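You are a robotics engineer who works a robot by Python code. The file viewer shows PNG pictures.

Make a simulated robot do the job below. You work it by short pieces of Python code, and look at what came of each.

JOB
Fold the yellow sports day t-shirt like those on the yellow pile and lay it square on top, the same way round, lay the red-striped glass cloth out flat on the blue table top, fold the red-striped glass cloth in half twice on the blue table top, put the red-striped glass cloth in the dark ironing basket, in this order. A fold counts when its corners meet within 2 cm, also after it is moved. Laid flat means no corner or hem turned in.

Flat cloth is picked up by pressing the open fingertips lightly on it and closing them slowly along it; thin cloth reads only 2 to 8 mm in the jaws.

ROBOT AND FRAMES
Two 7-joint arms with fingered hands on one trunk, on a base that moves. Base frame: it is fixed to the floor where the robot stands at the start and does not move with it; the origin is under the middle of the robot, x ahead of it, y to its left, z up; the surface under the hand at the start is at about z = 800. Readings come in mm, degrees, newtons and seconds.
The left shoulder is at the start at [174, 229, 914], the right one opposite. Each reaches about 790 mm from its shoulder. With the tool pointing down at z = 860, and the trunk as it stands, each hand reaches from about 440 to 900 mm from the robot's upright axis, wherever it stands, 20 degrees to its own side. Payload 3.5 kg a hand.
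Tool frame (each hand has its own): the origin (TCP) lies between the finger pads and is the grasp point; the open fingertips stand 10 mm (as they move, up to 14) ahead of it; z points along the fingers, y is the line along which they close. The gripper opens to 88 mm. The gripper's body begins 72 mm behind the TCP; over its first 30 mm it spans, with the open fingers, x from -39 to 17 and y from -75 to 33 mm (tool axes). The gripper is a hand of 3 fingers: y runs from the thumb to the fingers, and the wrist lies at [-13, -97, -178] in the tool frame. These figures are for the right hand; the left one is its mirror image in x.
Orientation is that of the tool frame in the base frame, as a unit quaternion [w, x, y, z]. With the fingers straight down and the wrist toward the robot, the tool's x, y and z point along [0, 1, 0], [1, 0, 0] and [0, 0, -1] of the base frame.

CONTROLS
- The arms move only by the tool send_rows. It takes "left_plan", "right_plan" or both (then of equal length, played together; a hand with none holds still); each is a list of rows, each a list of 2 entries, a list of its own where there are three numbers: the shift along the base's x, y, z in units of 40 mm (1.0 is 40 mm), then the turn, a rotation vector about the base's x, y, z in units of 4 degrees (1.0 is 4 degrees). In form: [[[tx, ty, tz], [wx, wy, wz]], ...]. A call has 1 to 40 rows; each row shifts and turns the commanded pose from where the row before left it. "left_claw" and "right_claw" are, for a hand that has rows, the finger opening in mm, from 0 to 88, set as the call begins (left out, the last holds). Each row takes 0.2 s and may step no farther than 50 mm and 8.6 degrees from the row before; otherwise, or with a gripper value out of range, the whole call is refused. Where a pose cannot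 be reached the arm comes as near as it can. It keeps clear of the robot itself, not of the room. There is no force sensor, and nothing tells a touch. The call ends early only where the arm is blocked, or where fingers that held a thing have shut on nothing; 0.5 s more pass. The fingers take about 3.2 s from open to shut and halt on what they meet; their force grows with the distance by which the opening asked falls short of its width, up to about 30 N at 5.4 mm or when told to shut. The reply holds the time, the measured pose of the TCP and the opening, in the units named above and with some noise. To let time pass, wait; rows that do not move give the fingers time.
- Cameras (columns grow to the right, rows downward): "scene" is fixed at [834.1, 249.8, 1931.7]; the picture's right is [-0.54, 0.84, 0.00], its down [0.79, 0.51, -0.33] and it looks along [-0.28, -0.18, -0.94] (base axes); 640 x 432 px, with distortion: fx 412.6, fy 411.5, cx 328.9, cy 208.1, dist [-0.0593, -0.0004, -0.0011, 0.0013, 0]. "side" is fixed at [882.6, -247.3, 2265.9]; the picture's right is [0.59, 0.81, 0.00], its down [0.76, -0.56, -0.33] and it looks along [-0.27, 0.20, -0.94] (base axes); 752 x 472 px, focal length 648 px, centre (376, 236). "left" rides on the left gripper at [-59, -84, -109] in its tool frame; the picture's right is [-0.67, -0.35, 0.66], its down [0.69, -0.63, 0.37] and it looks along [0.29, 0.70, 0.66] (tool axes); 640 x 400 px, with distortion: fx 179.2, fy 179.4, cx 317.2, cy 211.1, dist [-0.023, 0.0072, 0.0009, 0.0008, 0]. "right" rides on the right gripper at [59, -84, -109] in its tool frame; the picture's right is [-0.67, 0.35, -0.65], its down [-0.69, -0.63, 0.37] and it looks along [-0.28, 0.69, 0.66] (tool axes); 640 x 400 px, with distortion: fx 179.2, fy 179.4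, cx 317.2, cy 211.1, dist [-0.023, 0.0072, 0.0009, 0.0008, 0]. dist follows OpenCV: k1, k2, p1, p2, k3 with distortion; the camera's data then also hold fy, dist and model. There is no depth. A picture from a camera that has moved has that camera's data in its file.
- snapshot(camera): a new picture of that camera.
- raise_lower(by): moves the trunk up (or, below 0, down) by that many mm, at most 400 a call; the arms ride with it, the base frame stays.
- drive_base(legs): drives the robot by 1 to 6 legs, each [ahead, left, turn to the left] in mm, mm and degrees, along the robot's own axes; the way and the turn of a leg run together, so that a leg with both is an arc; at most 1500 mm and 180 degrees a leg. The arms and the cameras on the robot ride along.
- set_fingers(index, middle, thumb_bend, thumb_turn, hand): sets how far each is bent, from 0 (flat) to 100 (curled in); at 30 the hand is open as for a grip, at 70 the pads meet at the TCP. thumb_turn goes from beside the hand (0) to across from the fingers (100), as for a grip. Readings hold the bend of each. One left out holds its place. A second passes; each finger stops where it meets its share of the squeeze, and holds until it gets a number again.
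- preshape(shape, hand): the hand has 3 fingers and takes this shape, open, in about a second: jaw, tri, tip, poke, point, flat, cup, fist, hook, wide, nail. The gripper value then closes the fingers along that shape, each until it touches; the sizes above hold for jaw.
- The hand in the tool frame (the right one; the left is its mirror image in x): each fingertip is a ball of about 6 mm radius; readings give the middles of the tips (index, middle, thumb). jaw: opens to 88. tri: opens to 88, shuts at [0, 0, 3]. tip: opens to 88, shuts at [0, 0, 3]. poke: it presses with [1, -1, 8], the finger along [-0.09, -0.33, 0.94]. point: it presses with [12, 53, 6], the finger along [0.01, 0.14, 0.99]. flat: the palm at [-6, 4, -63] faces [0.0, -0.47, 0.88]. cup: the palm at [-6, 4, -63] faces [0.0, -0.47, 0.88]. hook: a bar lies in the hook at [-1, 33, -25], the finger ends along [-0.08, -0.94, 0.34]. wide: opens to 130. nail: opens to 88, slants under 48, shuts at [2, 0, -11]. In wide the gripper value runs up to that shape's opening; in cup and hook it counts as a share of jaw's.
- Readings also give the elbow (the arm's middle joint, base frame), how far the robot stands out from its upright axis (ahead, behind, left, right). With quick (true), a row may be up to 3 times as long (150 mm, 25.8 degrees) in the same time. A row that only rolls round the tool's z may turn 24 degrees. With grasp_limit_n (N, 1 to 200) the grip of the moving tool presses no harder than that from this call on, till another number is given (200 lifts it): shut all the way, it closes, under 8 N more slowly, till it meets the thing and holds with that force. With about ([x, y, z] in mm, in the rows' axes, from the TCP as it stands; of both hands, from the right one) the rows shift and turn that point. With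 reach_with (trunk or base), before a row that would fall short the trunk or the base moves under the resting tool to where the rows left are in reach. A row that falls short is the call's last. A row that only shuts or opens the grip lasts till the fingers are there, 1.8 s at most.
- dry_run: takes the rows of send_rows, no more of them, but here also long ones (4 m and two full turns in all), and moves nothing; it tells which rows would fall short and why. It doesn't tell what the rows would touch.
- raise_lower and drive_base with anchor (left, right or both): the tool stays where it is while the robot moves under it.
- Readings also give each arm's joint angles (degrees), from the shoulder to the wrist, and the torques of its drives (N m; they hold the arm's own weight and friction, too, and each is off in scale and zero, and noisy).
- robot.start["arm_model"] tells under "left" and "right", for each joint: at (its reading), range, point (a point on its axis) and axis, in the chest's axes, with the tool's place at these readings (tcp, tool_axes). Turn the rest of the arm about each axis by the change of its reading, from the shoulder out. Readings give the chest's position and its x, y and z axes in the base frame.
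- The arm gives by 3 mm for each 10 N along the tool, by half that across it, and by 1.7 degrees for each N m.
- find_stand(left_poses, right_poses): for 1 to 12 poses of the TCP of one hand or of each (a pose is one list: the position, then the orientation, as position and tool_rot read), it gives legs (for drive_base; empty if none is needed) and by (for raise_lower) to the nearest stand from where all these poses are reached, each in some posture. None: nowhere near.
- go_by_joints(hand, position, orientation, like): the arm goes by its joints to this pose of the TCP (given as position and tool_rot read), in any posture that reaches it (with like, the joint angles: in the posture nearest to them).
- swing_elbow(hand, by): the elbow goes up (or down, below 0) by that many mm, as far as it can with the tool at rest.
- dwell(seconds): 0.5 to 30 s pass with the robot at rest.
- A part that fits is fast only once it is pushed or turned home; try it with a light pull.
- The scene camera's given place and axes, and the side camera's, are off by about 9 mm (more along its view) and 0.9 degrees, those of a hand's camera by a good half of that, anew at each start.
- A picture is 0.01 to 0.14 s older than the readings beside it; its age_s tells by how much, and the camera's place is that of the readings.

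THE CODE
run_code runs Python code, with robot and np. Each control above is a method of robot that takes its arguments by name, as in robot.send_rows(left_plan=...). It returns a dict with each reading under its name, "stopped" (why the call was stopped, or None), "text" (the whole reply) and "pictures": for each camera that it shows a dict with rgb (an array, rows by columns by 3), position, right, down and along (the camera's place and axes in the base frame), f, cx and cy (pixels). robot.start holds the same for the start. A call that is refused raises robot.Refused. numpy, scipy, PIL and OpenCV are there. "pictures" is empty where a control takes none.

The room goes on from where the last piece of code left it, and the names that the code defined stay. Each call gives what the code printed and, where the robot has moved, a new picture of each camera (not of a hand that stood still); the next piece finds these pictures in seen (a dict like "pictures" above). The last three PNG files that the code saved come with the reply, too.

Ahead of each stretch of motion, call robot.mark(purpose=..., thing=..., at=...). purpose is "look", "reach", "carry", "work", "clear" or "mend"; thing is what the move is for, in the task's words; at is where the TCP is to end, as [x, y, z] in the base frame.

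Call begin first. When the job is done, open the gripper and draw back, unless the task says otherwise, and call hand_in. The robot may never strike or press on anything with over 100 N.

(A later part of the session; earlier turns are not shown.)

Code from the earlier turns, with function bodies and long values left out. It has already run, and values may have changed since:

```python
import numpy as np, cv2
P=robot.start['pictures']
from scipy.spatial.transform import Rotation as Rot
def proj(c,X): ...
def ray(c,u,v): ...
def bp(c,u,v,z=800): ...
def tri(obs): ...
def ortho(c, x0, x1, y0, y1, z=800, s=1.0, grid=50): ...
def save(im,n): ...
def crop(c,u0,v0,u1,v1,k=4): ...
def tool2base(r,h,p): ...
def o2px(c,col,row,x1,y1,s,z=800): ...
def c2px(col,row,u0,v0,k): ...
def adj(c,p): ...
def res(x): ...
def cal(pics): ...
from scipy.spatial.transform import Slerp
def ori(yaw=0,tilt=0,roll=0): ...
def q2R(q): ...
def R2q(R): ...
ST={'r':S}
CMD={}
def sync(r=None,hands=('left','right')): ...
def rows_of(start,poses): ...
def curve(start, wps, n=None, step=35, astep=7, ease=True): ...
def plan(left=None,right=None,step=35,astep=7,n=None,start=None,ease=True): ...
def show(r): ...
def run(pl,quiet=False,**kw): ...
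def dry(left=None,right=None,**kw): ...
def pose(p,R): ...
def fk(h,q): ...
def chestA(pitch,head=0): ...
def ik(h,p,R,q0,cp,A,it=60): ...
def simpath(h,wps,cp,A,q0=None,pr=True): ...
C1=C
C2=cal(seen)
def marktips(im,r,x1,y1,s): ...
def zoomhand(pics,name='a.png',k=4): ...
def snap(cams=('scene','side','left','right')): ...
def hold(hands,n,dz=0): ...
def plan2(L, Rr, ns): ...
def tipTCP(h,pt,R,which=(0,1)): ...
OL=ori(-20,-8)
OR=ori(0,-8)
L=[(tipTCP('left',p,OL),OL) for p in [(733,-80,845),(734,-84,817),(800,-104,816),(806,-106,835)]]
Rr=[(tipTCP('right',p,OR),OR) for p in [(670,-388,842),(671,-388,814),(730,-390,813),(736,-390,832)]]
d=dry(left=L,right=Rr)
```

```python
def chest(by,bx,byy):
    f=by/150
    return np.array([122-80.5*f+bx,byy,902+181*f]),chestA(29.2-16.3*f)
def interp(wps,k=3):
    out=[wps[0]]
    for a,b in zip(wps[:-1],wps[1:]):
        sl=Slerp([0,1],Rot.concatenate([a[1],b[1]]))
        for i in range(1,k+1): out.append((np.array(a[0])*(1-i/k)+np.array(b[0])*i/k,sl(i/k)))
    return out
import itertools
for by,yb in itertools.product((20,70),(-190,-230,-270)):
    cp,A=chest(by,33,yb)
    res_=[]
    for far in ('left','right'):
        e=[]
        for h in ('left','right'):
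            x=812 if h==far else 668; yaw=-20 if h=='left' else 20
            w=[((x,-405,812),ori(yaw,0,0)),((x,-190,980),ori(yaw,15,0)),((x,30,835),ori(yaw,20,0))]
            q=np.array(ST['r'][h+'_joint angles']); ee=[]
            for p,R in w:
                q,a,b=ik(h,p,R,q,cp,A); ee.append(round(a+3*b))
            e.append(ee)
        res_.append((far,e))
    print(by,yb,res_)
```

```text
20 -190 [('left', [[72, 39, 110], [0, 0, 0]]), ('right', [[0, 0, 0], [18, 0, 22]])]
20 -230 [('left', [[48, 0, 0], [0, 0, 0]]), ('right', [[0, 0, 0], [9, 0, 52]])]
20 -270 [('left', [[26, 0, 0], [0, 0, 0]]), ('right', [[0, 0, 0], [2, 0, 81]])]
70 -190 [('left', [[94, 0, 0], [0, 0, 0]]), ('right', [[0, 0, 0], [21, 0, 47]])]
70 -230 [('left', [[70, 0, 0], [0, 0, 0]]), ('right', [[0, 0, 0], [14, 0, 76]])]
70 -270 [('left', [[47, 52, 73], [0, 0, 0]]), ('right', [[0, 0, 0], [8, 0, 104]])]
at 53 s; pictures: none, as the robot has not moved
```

```python
A2=np.array(chestA(12.99)); cp2=np.array([40.9,-229,1082.4])
for a,b in [((170,112),(152,302)),((388,220),(440,122))]:
    X,_=tri([(C2['scene'],*c2px(*a,260,0,4)),(C2['side'],*c2px(*b,110,110,4))])
    loc=A2.T@(X-cp2); cp,A=chest(30,30,-300); print(X.round(),loc.round(),(A@loc+cp).round())
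def oriW(yaw,tilt=0,lean=0):
    # yaw, tilt as ori; lean>0 moves the wrist toward the robot (-x)
    return Rot.from_euler('y',-lean,degrees=True)*ori(yaw,tilt)
for by,yb in itertools.product((10,40),(-280,-320)):
    cp,A=chest(by,30,yb); print(by,yb)
    for h in ('left','right'):
        x=810 if h=='left' else 672; yaw=-85 if h=='left' else 85; ln=25 if h=='left' else 15
        tl=[4,0,0,0,0] if h=='left' else [4,10,25,0,10]
        w=[((x,y,z),oriW(yaw,t,ln)) for (y,z),t in zip([(-400,812),(-190,960),(25,835),(-175,815),(-175,1080)],tl)]
        q=np.array(ST['r'][h+'_joint angles']); ee=[]
        for p,R in w:
            q,a,b=ik(h,p,R,q,cp,A,it=90); ee.append((round(a+3*b),q.round().astype(int).tolist()))
        print(' ',h,ee)
```

```text
[ 123. -321.  980.] [103. -92. -81.] [ 193. -392.  820.]
[ 116. -137.  971.] [ 98.  92. -92.] [ 184. -208.  813.]
10 -280
  left [(0, [121, 7, -30, 17, 92, -70, -50]), (0, [121, 33, -20, 38, 104, -107, -32]), (0, [98, 49, -7, 43, 111, -112, -51]), (0, [97, 34, -17, 59, 97, -98, -35]), (33, [140, 32, -14, 17, 96, -110, -38])]
  right [(0, [162, 60, -147, 97, -162, -36, -90]), (0, [169, 33, -137, 72, -151, -46, -64]), (0, [145, 1, -129, 38, -136, -33, -81]), (0, [163, 20, -145, 77, -144, -32, -76]), (0, [168, 27, -131, 41, -152, -74, -39])]
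10 -320
  left [(0, [112, 16, -32, 37, 92, -75, -39]), (0, [120, 37, -20, 39, 108, -109, -33]), (0, [102, 51, -4, 32, 109, -115, -58]), (0, [96, 37, -14, 59, 100, -101, -37]), (32, [139, 35, -12, 18, 97, -114, -39])]
  right [(0, [162, 53, -147, 96, -155, -33, -92]), (0, [168, 27, -136, 65, -149, -47, -60]), (11, [136, -14, -134, 7, -144, -45, -61]), (70, [135, -3, -138, 2, -152, -89, -33]), (3, [156, 8, -130, 2, -145, -97, -25])]
40 -280
  left [(13, [118, 4, -36, 7, 99, -62, -60]), (11, [130, 25, -18, 2, 96, -96, -57]), (10, [112, 42, -3, 2, 94, -102, -79]), (36, [116, 22, -4, 2, 83, -88, -70]), (29, [138, 28, 4, 6, 76, -104, -49])]
  right [(0, [152, 55, -147, 93, -153, -35, -100]), (0, [162, 31, -138, 71, -147, -43, -71]), (0, [134, -4, -129, 26, -138, -37, -79]), (0, [154, 18, -145, 74, -142, -30, -81]), (0, [163, 27, -133, 46, -151, -68, -46])]
40 -320
  left [(0, [111, 11, -30, 22, 93, -69, -53]), (0, [113, 35, -19, 37, 104, -104, -39]), (0, [105, 46, -3, 13, 99, -106, -74]), (0, [91, 31, -9, 53, 93, -98, -45]), (29, [134, 33, -5, 13, 89, -110, -45])]
  right [(0, [153, 49, -146, 93, -148, -32, -102]), (0, [160, 25, -137, 65, -146, -44, -67]), (22, [127, -16, -132, 4, -146, -43, -66]), (62, [128, -4, -139, 2, -153, -83, -39]), (9, [149, 7, -130, 2, -145, -95, -29])]
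at 53 s; pictures: none, as the robot has not moved
```

```python
robot.mark(purpose='reach',thing='yellow sports day t-shirt (cuff and hem)',at=[650,-388,840])
r=robot.drive_base(legs=[[40,-65,0]],anchor='both'); print(r['stopped']); sync(r)
r=robot.raise_lower(by=-125,anchor='both'); sync(r); show(r); print(r['trunk travel left (down, up)'],r['chest axes'],r['left_elbow'],r['right_elbow'])
OL=ori(-20,-8); OR=ori(0,-8)
L=[(tipTCP('left',p,OL),OL) for p in [(733,-80,845),(734,-84,817),(800,-104,816),(806,-106,835)]]
Rr=[(tipTCP('right',p,OR),OR) for p in [(670,-388,842),(671,-388,814),(730,-390,813),(736,-390,832)]]
d=dry(left=L,right=Rr)
```

```text
None
t 57.7 stopped: None base [40.7, -294.8, -0.0] chest [146.3, -293.4, 934.1]
  left [755.8, -28.1, 908.0] cmd [755.8 -28.1 908. ] gap 31.1 tips [[-5.3, 20.4, 3.0], [9.1, 20.6, 2.9], [0.0, -22.0, 1.6]] J [100.2, 65.3, -35.5, 72.0, 115.8, -100.8, 24.2] T [13.6, 5.08, 4.74, 0.81, 0.03, 0.36, 0.01]
  right [687.3, -398.9, 904.3] cmd [ 687.3 -398.9  904.3] gap 30.7 tips [[5.2, 21.4, 3.8], [-7.6, 21.6, 3.1], [0.2, -21.8, 1.5]] J [127.6, 62.9, -75.4, 100.1, -131.7, 95.3, -145.8] T [10.5, 1.77, 7.1, -1.75, -0.23, -0.32, -0.01]
[-39.0, 415.0] [[0.8983, -0.0018, -0.4395], [0.0018, 1.0, -0.0005], [0.4395, -0.0003, 0.8983]] [443.0, 125.0, 950.0] [450.0, -669.0, 1040.0]
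every row is in reach
left fingertips at the last pose, as now bent (base frame): [[808.0, -113.0, 833.0], [812.0, -100.0, 833.0], [769.0, -94.0, 840.0]]
right fingertips at the last pose, as now bent (base frame): [[737.0, -384.0, 829.0], [737.0, -398.0, 830.0], [695.0, -389.0, 837.0]]
at 58 s; pictures: scene, left, side
```

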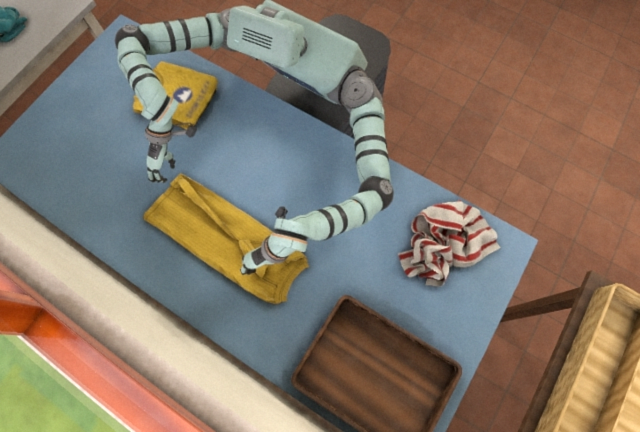

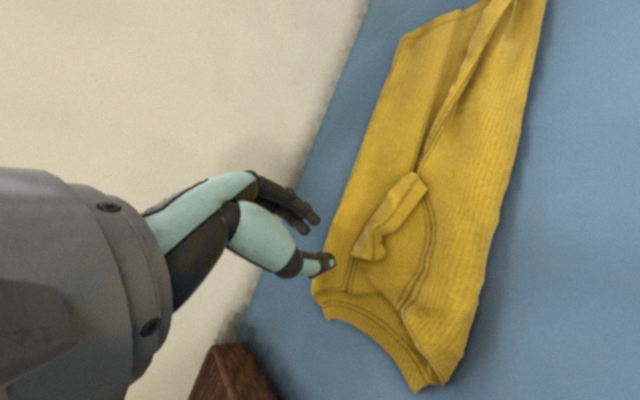

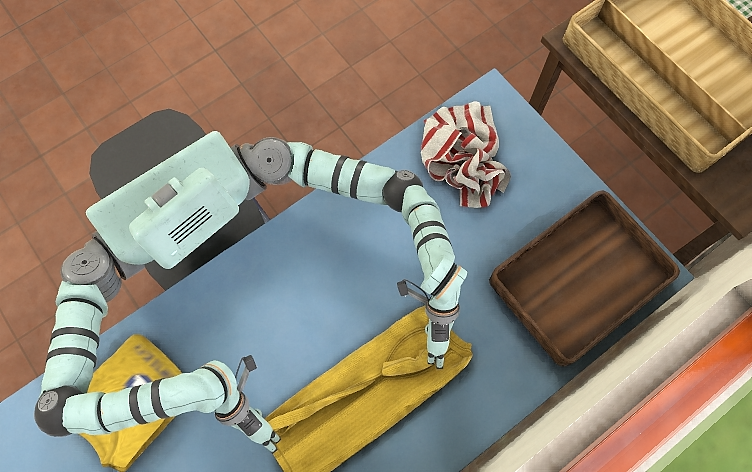

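```python
import re,ast
def truecmd(hands=('left','right')):
    d=robot.dry_run(**{h+'_plan':[[[0,0,0],[0,0,0]]] for h in hands})
    for h in hands:
        m=re.search(h+r' fingertips at the last pose.*?: (\[\[.*?\]\])',d['text'])
        T=np.array(ast.literal_eval(m.group(1))); t=np.array(ST['r'][h+'_fingertips'])
        p=(T-CMD[h][1].apply(t)).mean(0); print(h,'true cmd',p.round(1),'mine',CMD[h][0].round(1))
        CMD[h]=(p,CMD[h][1])
truecmd()
L=[(tipTCP('left',p,OL),OL) for p in [(734,-82,845),(735,-85,815),(802,-105,814),(808,-107,835)]]
Rr=[(tipTCP('right',p,OR),OR) for p in [(671,-389,842),(672,-389,812),(731,-391,811),(737,-391,832)]]
robot.mark(purpose='mend',thing='yellow sports day t-shirt (smooth the turned-back cuff and side edge)',at=Rr[2][0].round().tolist())
r=run(plan2(L[:2],Rr[:2],[4,3]))
C=snap(); zoomhand(C)
```

```text
left true cmd [759.7 -28.8 905.8] mine [755.8 -28.1 908. ]
right true cmd [ 688.6 -400.2  901.8] mine [ 687.3 -398.9  904.3]
t 60.3 stopped: None base [40.7, -294.8, -0.0] chest [146.5, -293.5, 934.0]
  left [714.9, -80.2, 821.1] cmd [715.7 -80.  820.8] gap 31.1 tips [[-4.2, 20.5, 3.2], [8.4, 20.8, 3.3], [0.0, -22.0, 1.6]] J [95.0, 66.2, -45.5, 91.5, 105.8, -98.1, 54.9] T [12.63, 5.92, 5.42, 0.35, -0.17, 0.11, 0.01]
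  right [651.7, -387.1, 818.4] cmd [ 651.2 -387.8  818.4] gap 32.2 tips [[6.0, 20.5, 2.1], [-7.6, 21.6, 3.1], [0.2, -21.8, 1.5]] J [121.4, 60.4, -78.5, 106.4, -133.6, 96.8, -134.0] T [10.26, 2.66, 7.09, -0.69, -0.23, -0.14, 0.05]
at 61 s; pictures: scene, right, left, side, a.png
```

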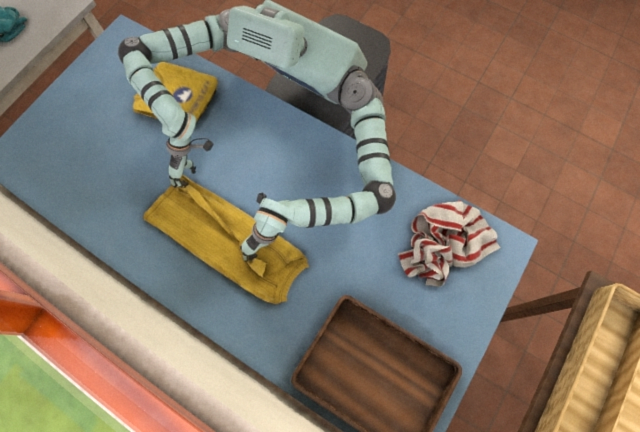

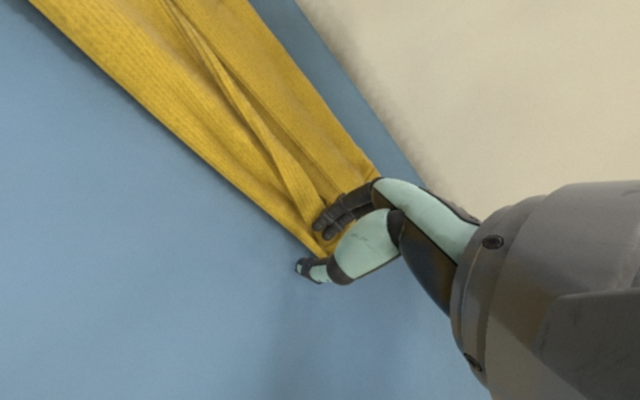

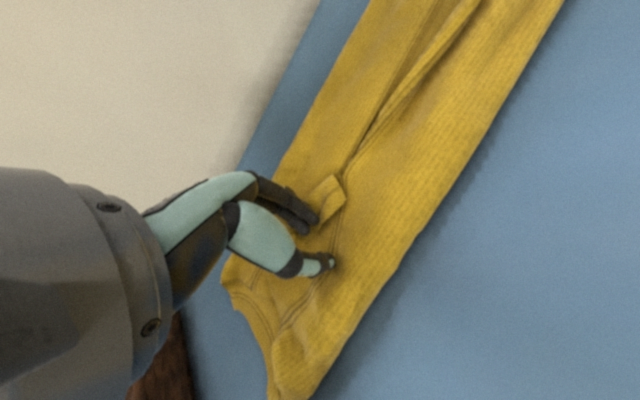

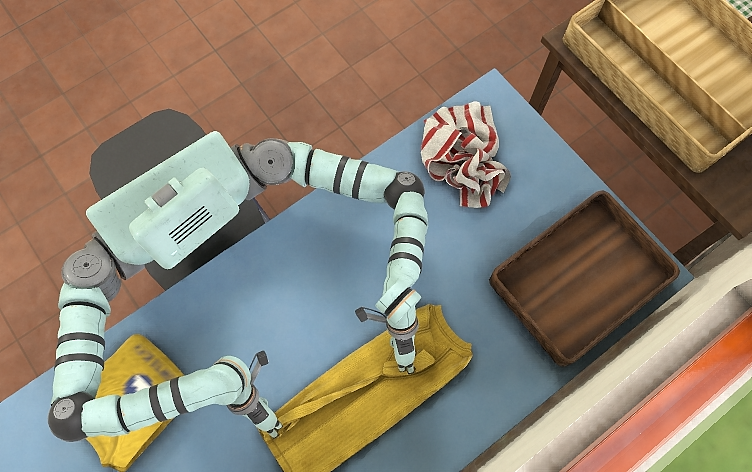

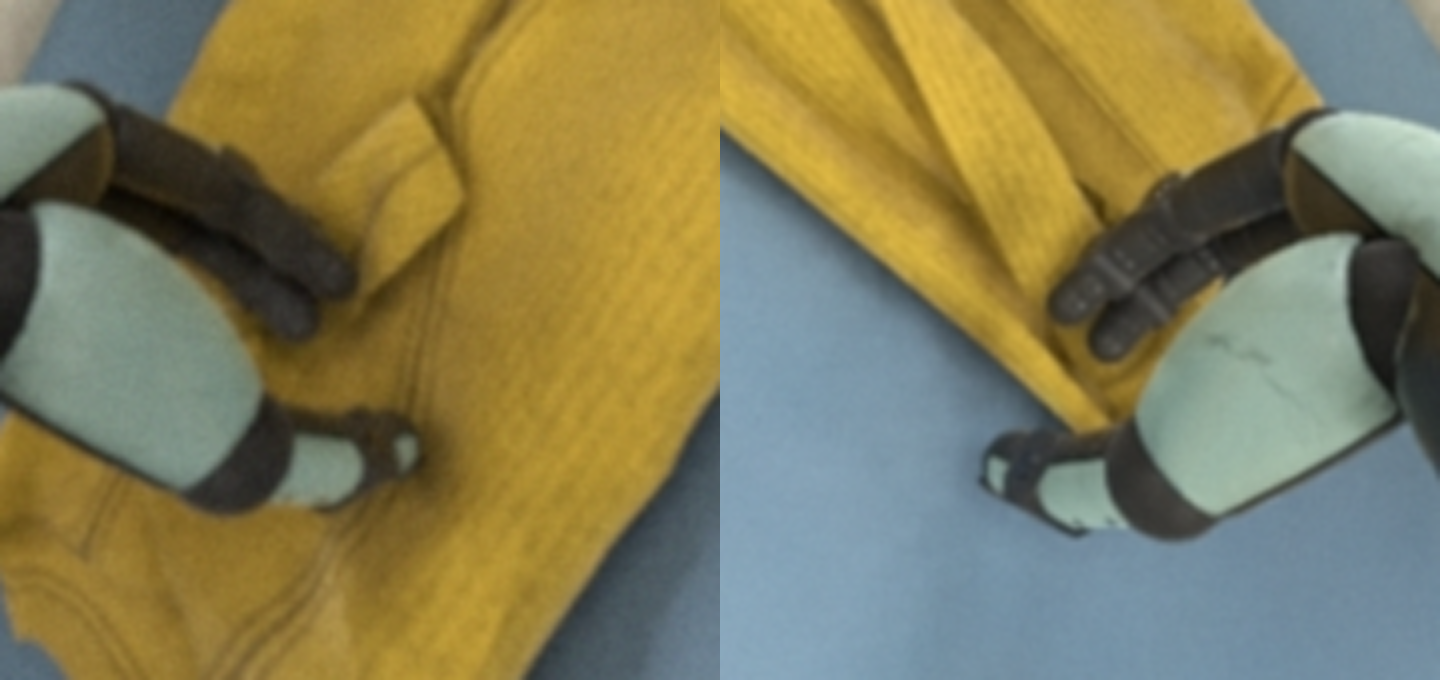

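```python
mid=lambda a,b,f:(a[0]*(1-f)+b[0]*f+[0,0,-0.5],a[1])
r=run(plan2([mid(L[1],L[2],0.6)],[mid(Rr[1],Rr[2],0.6)],[5]))
C=snap(); zoomhand(C); save(ortho(C['side'],580,880,-470,100,z=812,s=2.4),'b.png')
```

```text
t 62.2 stopped: None base [40.7, -294.8, -0.0] chest [146.5, -293.5, 934.0]
  left [754.5, -91.8, 820.4] cmd [755.9 -92.  819.7] gap 31.8 tips [[-4.2, 20.0, 3.1], [8.5, 20.8, 3.0], [0.0, -22.0, 1.6]] J [98.6, 58.8, -46.4, 79.2, 103.1, -98.0, 49.3] T [13.63, 5.4, 5.09, 0.84, -0.15, 0.22, 0.06]
  right [687.1, -388.5, 818.2] cmd [ 686.6 -389.   817.3] gap 31.1 tips [[4.8, 19.8, 2.2], [-7.6, 21.6, 3.1], [0.2, -21.8, 1.5]] J [121.0, 57.5, -79.1, 97.5, -132.3, 94.2, -138.9] T [10.7, 2.95, 6.96, -0.82, -0.27, -0.18, 0.05]
at 62 s; pictures: scene, right, left, side, a.png, b.png
```

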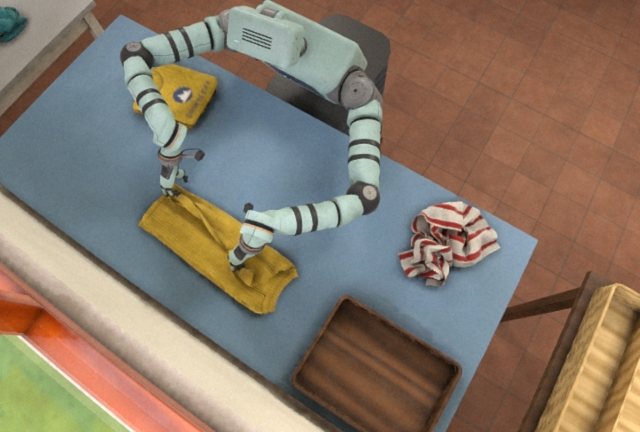

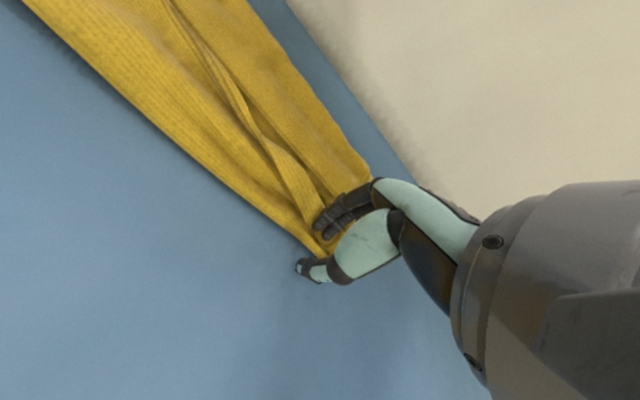

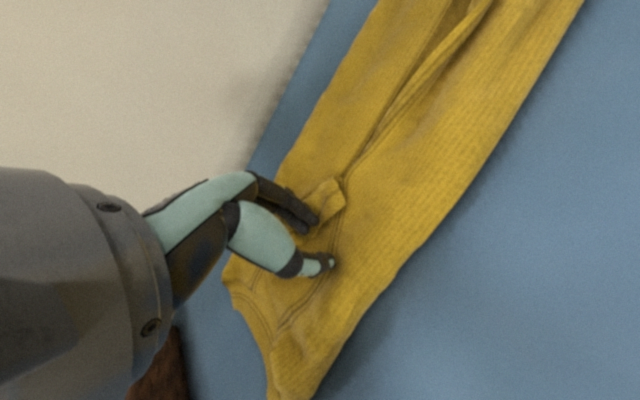

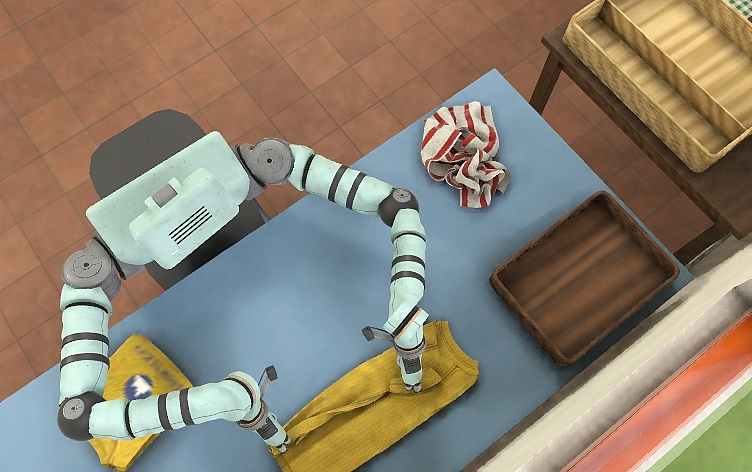

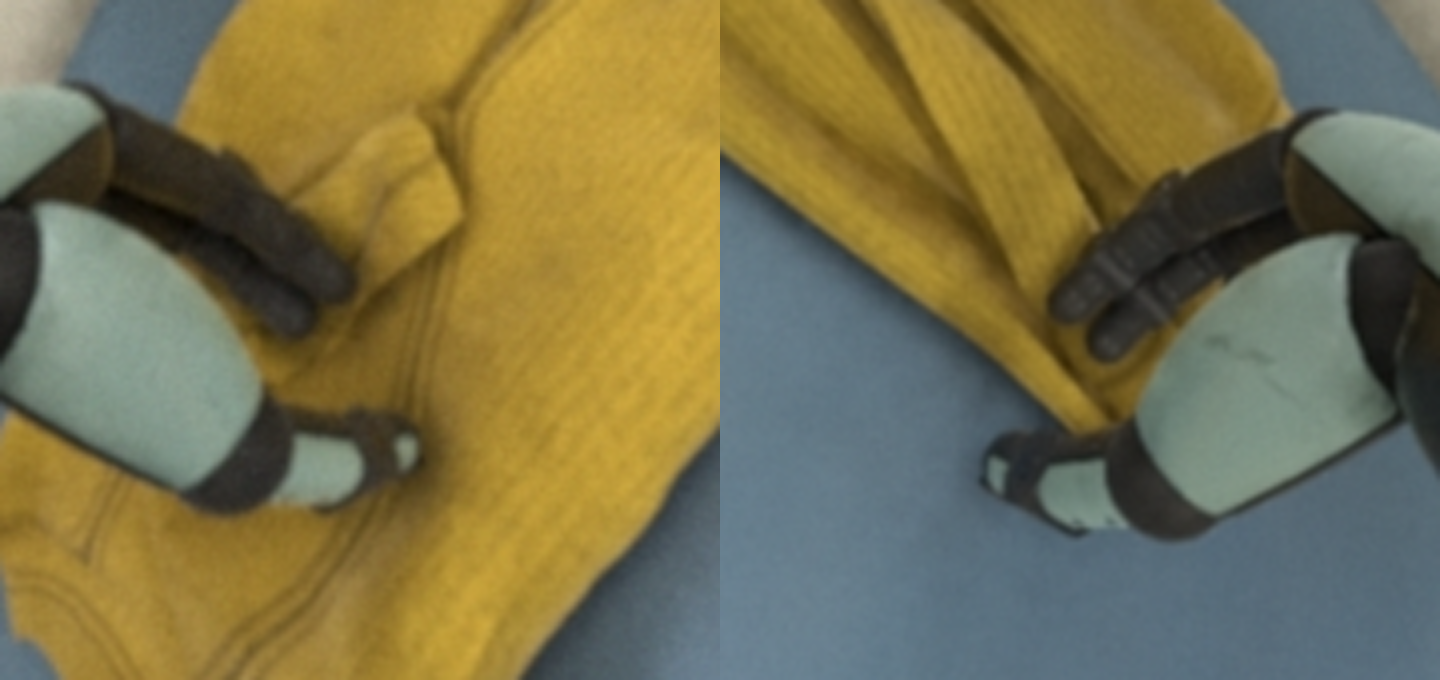

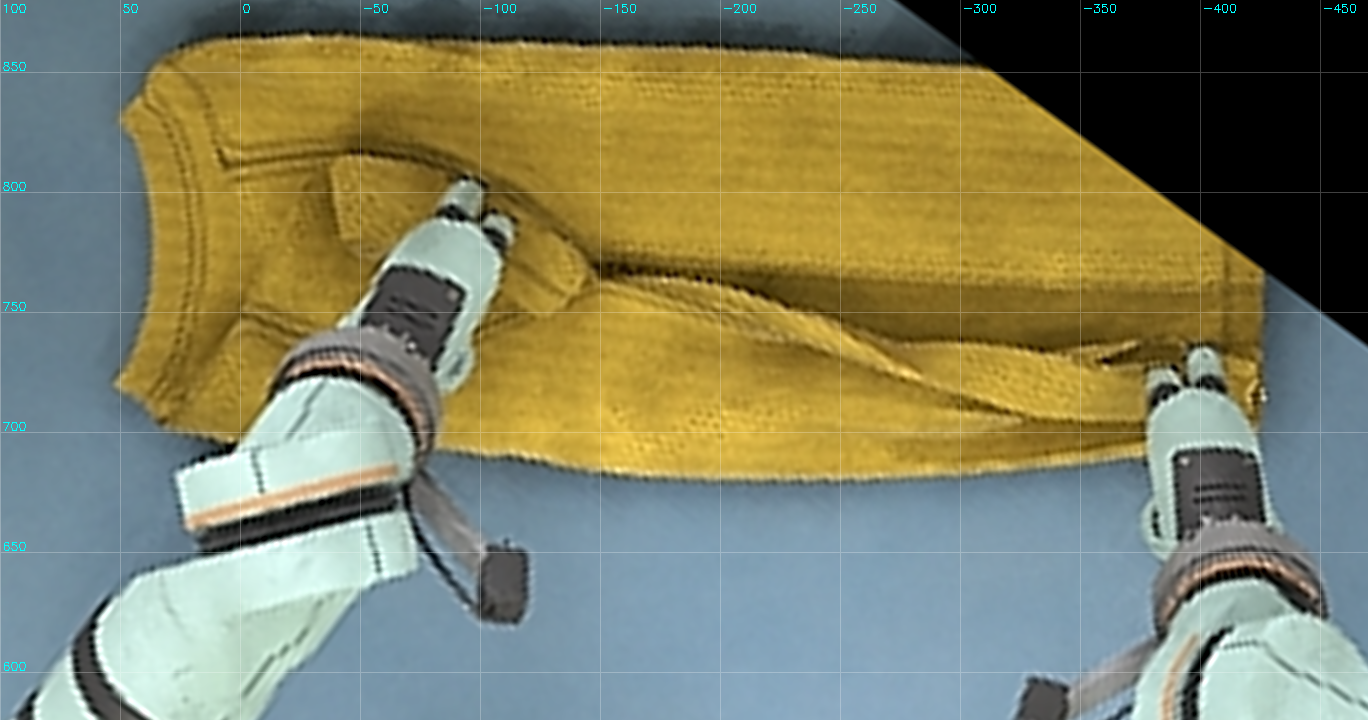

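```python
robot.mark(purpose='work',thing='yellow sports day t-shirt (draw the strip closer)',at=[545,-384,817])
pl,pr=CMD['left'][0],CMD['right'][0]
L=[(pl+[-150,22,-0.5],OL)]; Rr=[(pr+[-140,5,-0.5],OR)]
d=dry(left=L,right=Rr)
if 'every row' in d['text']:
    r=run(plan(left=L,right=Rr,step=16))
    C=snap(); zoomhand(C); save(ortho(C['side'],480,780,-470,100,z=812,s=2.4),'b.png'); save(ortho(C['scene'],480,780,-470,100,z=812,s=2.4),'c.png')
```

```text
every row is in reach
left fingertips at the last pose, as now bent (base frame): [[622.0, -80.0, 814.0], [627.0, -68.0, 814.0], [584.0, -62.0, 821.0]]
right fingertips at the last pose, as now bent (base frame): [[567.0, -378.0, 811.0], [567.0, -392.0, 811.0], [525.0, -383.0, 818.0]]
t 64.9 stopped: None base [40.7, -294.8, -0.0] chest [145.9, -293.4, 934.6]
  left [605.2, -69.8, 820.1] cmd [605.9 -70.  819.2] gap 30.3 tips [[-4.5, 21.6, 2.4], [8.9, 20.8, 3.2], [0.0, -22.0, 1.6]] J [87.7, 83.5, -42.4, 119.5, 110.2, -94.1, 67.4] T [9.22, 5.01, 4.51, -0.54, 0.23, -0.09, -0.04]
  right [547.0, -383.3, 817.6] cmd [ 546.6 -384.   816.8] gap 31.4 tips [[4.8, 19.8, 2.2], [-7.6, 21.6, 3.1], [0.2, -21.8, 1.5]] J [122.6, 64.8, -76.0, 129.2, -136.1, 105.7, -120.3] T [9.1, 1.55, 6.62, -1.64, -0.2, -0.13, -0.03]
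at 65 s; pictures: scene, right, left, side, a.png, b.png, c.png
```

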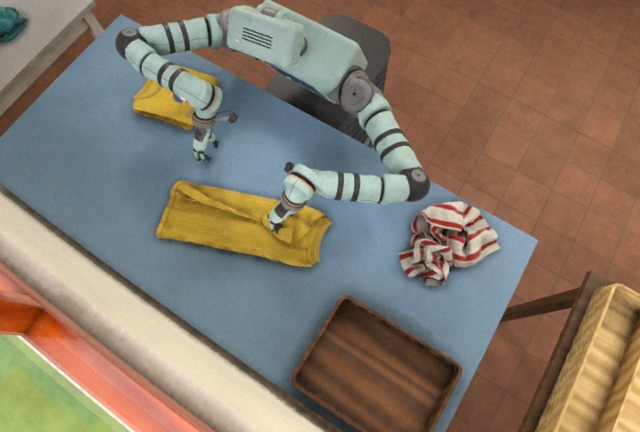

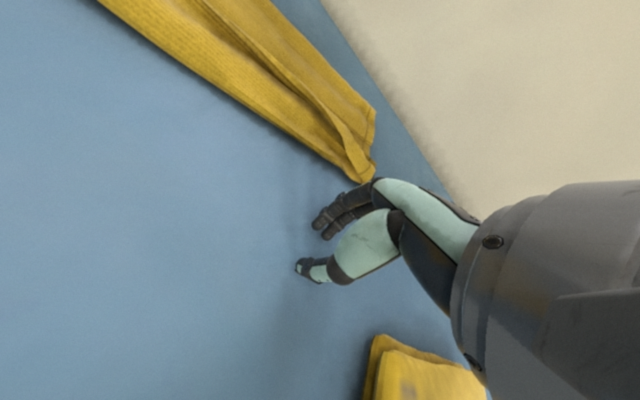

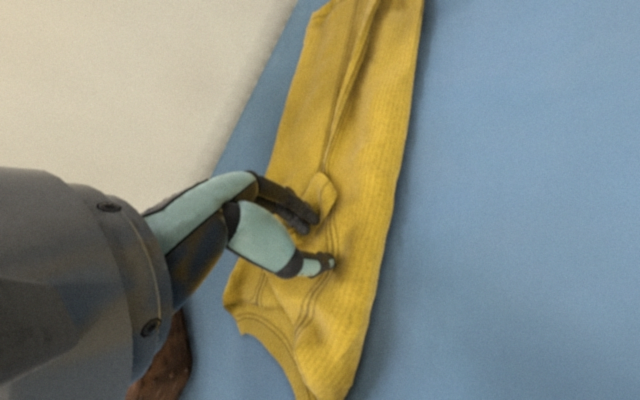

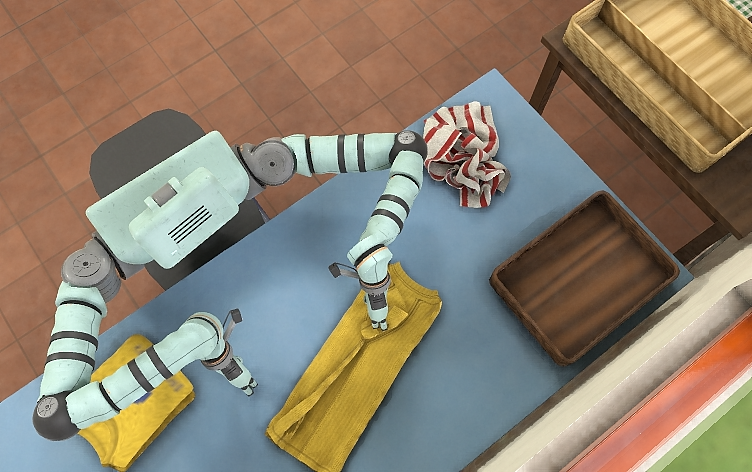

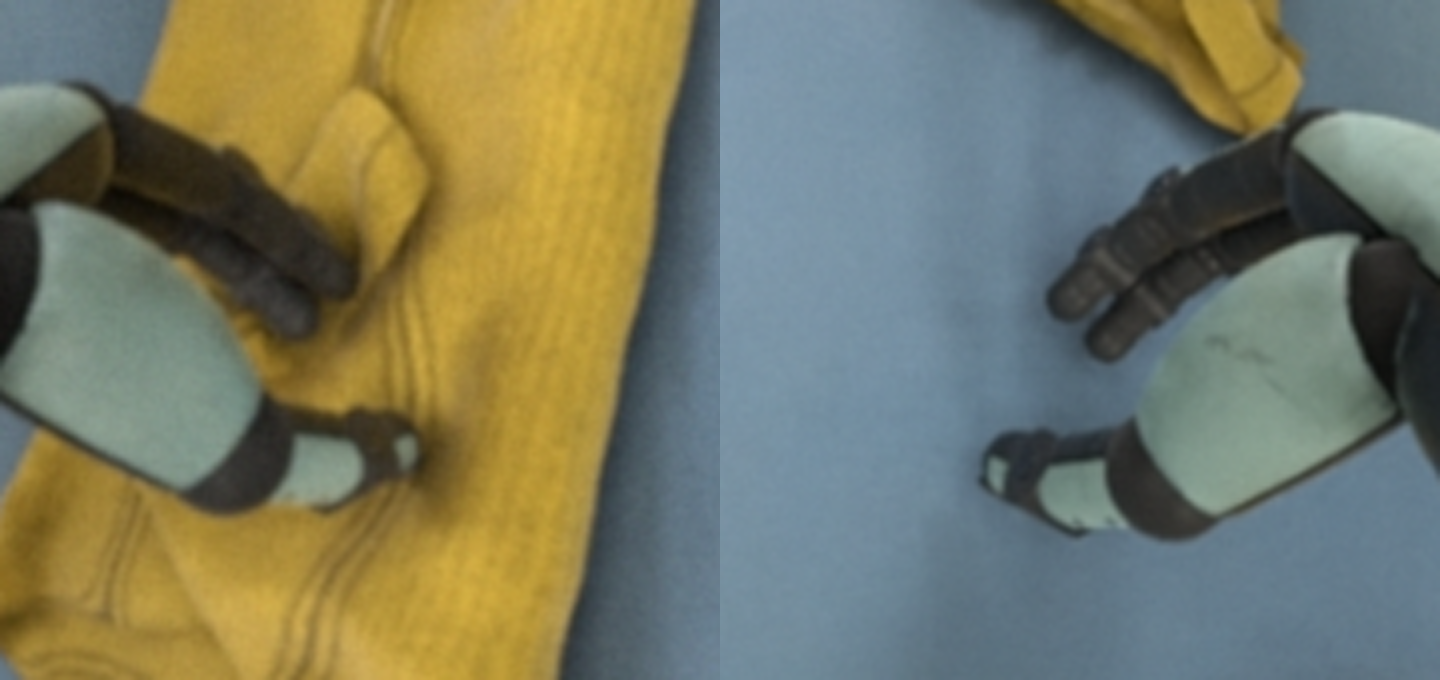

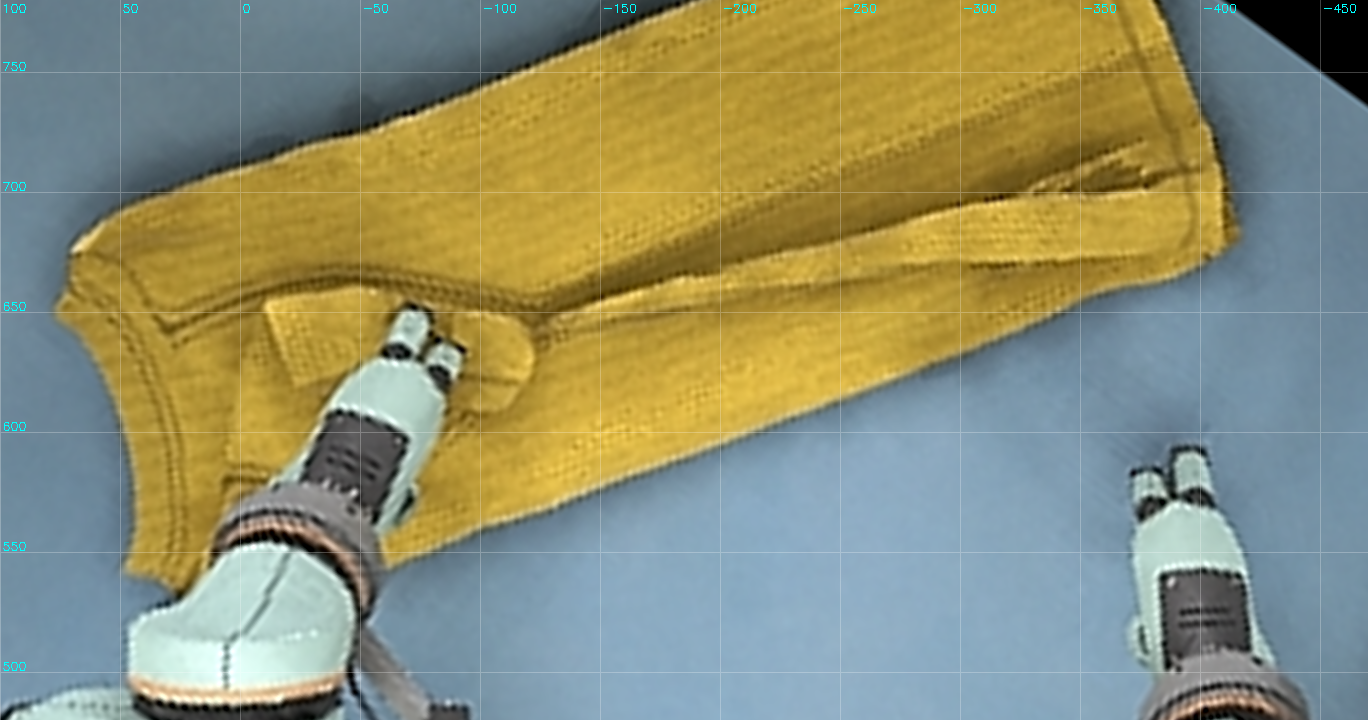

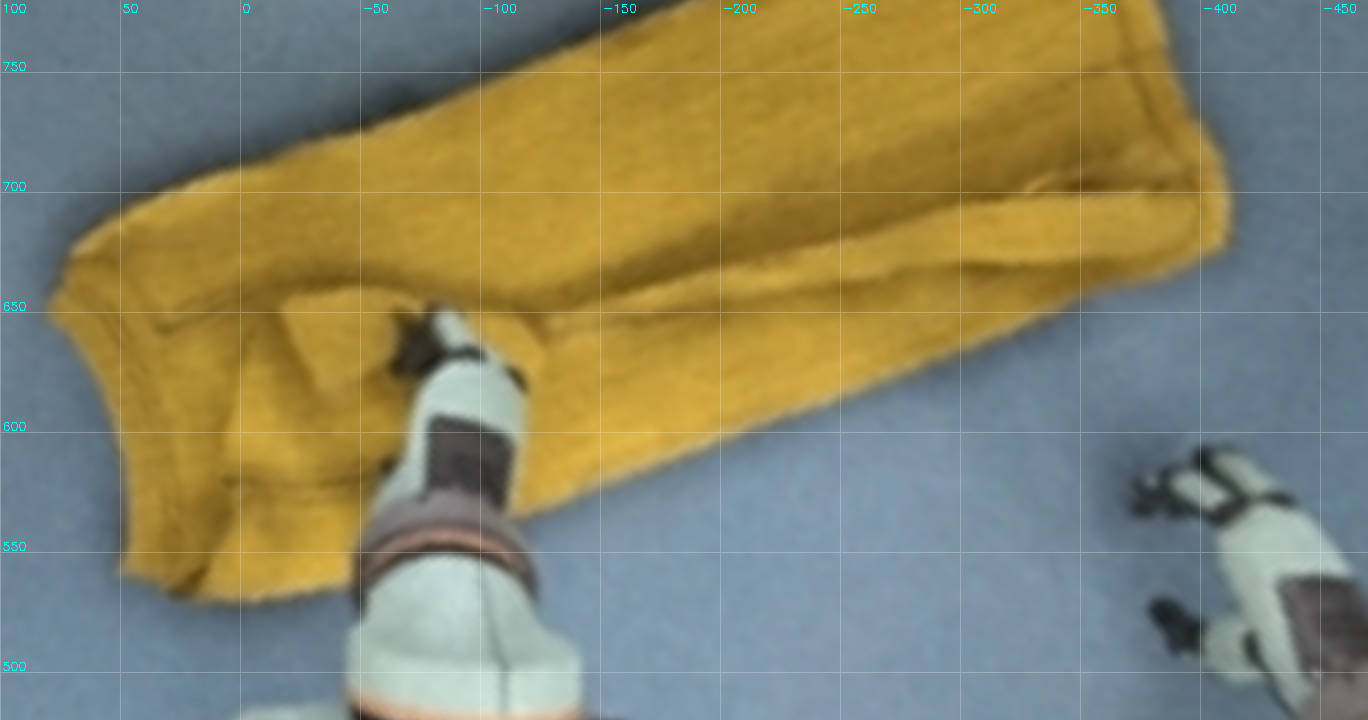

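```python
def pair_pose(thumb,zf,yaw,half,zt_off=1.8,zf_off=3.0):
    # TCP pose for thumb ball centre at 'thumb', finger ball centres at height zf, tips +-half apart
    th=np.degrees(np.arcsin((zf-thumb[2]+(zf_off-zt_off))/(2*half)))
    R=ori(yaw,th); return np.array(thumb,float)-R.apply([0,-half,zt_off]),R
robot.mark(purpose='mend',thing='yellow sports day t-shirt (unroll the turned-back cuff and side edge)',at=[665,-319,813])
pR,RR=pair_pose((655,-322,809),811.5,15,10.5,2.5)
pL,RL=pair_pose((584,-70,810),813.5,-6,21.3)
print(pR,pL)
Rr=[((560,-380,845),ori(3,0)),(pR+[-8,-3,32],RR),(pR,RR)]
L=[(CMD['left'][0],CMD['left'][1]),(CMD['left'][0],CMD['left'][1]),(pL,RL)]
d=dry(left=L,right=Rr)
r=run(plan2(L,Rr,[2,5,4]),right_claw=8)
C=snap(); zoomhand(C)
```

```text
[ 664.69322214 -319.40270896  812.9743583 ] [604.856492   -72.19210564 814.13901129]
every row is in reach
left fingertips at the last pose, as now bent (base frame): [[625.0, -79.0, 814.0], [626.0, -65.0, 813.0], [583.0, -70.0, 811.0]]
right fingertips at the last pose, as now bent (base frame): [[684.0, -308.0, 814.0], [688.0, -322.0, 814.0], [644.0, -324.0, 808.0]]
t 68.0 stopped: None base [40.7, -294.7, -0.0] chest [145.3, -293.2, 934.8]
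  left [604.1, -72.1, 816.6] cmd [604.9 -72.2 814.1] gap 30.7 tips [[-4.5, 21.6, 2.4], [8.9, 20.8, 3.2], [0.9, -22.1, 1.9]] J [82.6, 87.4, -41.5, 132.4, 88.5, -89.4, 90.6] T [7.62, 4.72, 3.93, -0.8, 0.1, 0.04, 0.03]
  right [664.8, -318.3, 813.8] cmd [ 664.7 -319.4  813. ] gap 7.0 tips [[5.8, 9.1, 3.8], [-8.7, 10.2, 3.2], [-0.4, -9.9, 1.7]] J [118.4, 54.5, -78.4, 110.8, -148.6, 84.7, -128.5] T [10.16, 2.12, 6.8, -0.83, -0.05, -0.06, -0.02]
at 68 s; pictures: scene, right, left, side, a.png
```

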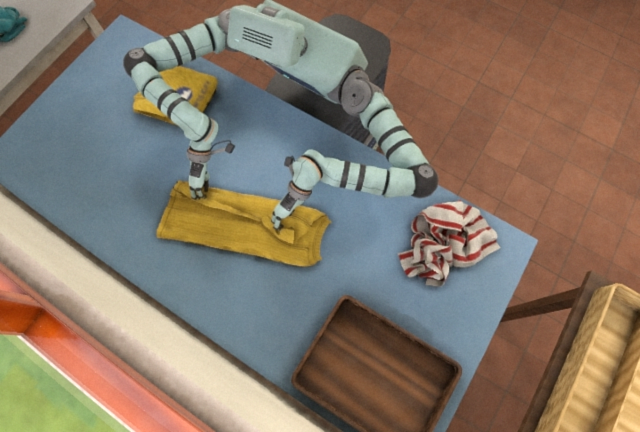

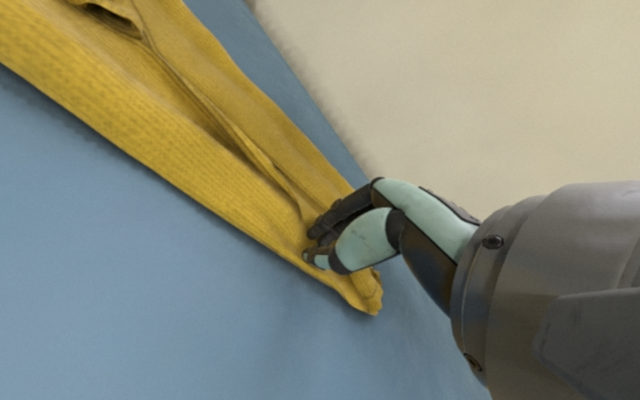

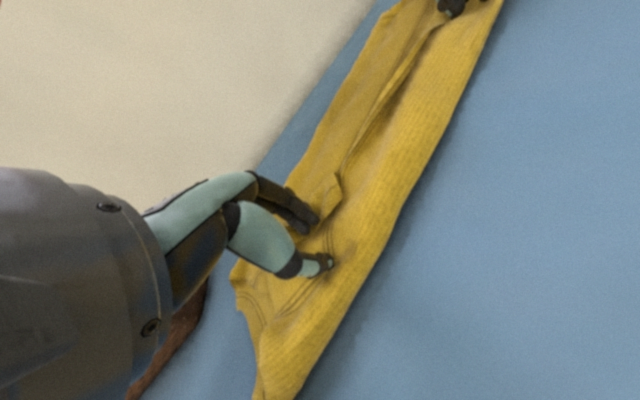

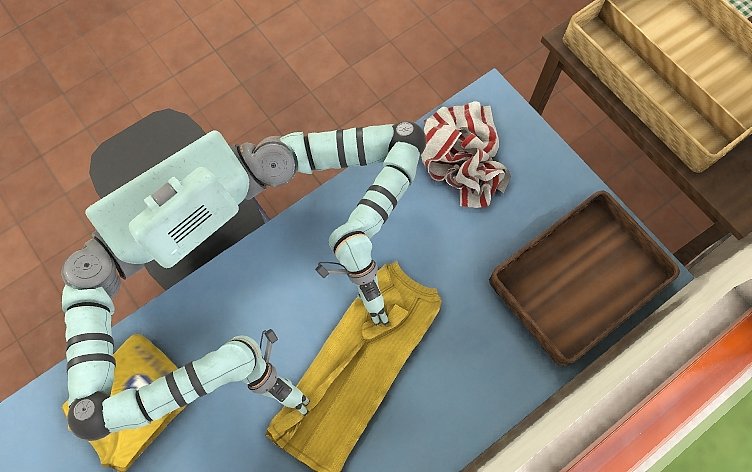

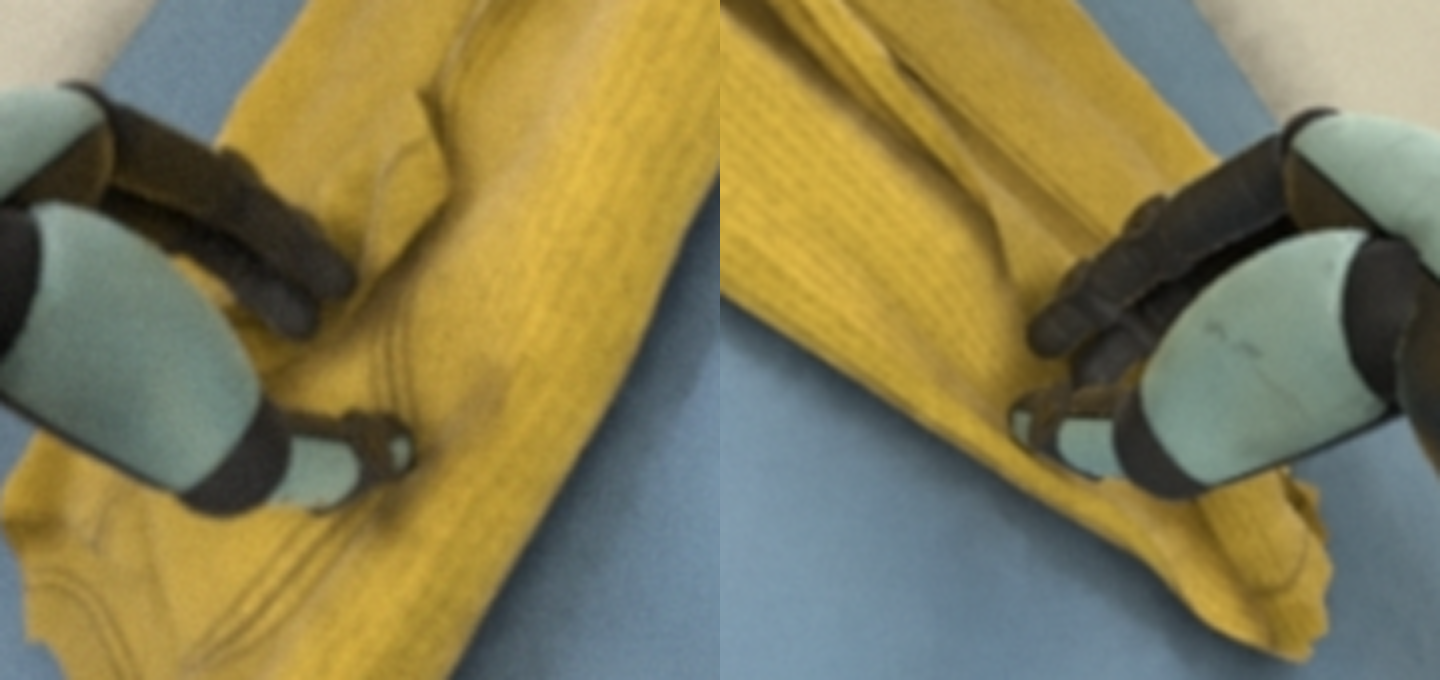

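```python
def spread_step(gl,gr,tl,tr,yl,yr,zl,zr,n=4):
    a=pair_pose(tl,zl,yl,gl/2+6.2); b=pair_pose(tr,zr,yr,gr/2+6.2)
    return run(plan2([a],[b],[n]),left_claw=gl,right_claw=gr)
r=spread_step(50,26,(575,-69,810),(632,-326,808),-7,11,813.5,811)
C=snap(); zoomhand(C)
```

```text
t 69.3 stopped: None base [40.7, -294.8, -0.0] chest [145.8, -293.2, 934.5]
  left [605.0, -72.0, 815.0] cmd [605.7 -72.8 814.1] gap 32.9 tips [[-4.8, 18.0, 1.3], [9.4, 22.6, 1.8], [-2.3, -9.7, -1.3]] J [83.3, 86.9, -41.8, 131.0, 90.8, -89.9, 89.0] T [8.12, 5.35, 4.9, -0.42, -0.2, 0.06, -0.01]
  right [651.1, -321.4, 811.5] cmd [ 650.5 -322.4  811.9] gap 20.0 tips [[6.1, 11.6, 1.6], [-9.5, 11.9, 0.2], [1.7, 3.4, -4.8]] J [120.0, 54.1, -79.4, 112.6, -148.7, 89.8, -125.6] T [11.13, 2.17, 7.35, -0.57, -0.39, -0.12, 0.07]
at 70 s; pictures: scene, right, left, side, a.png
```

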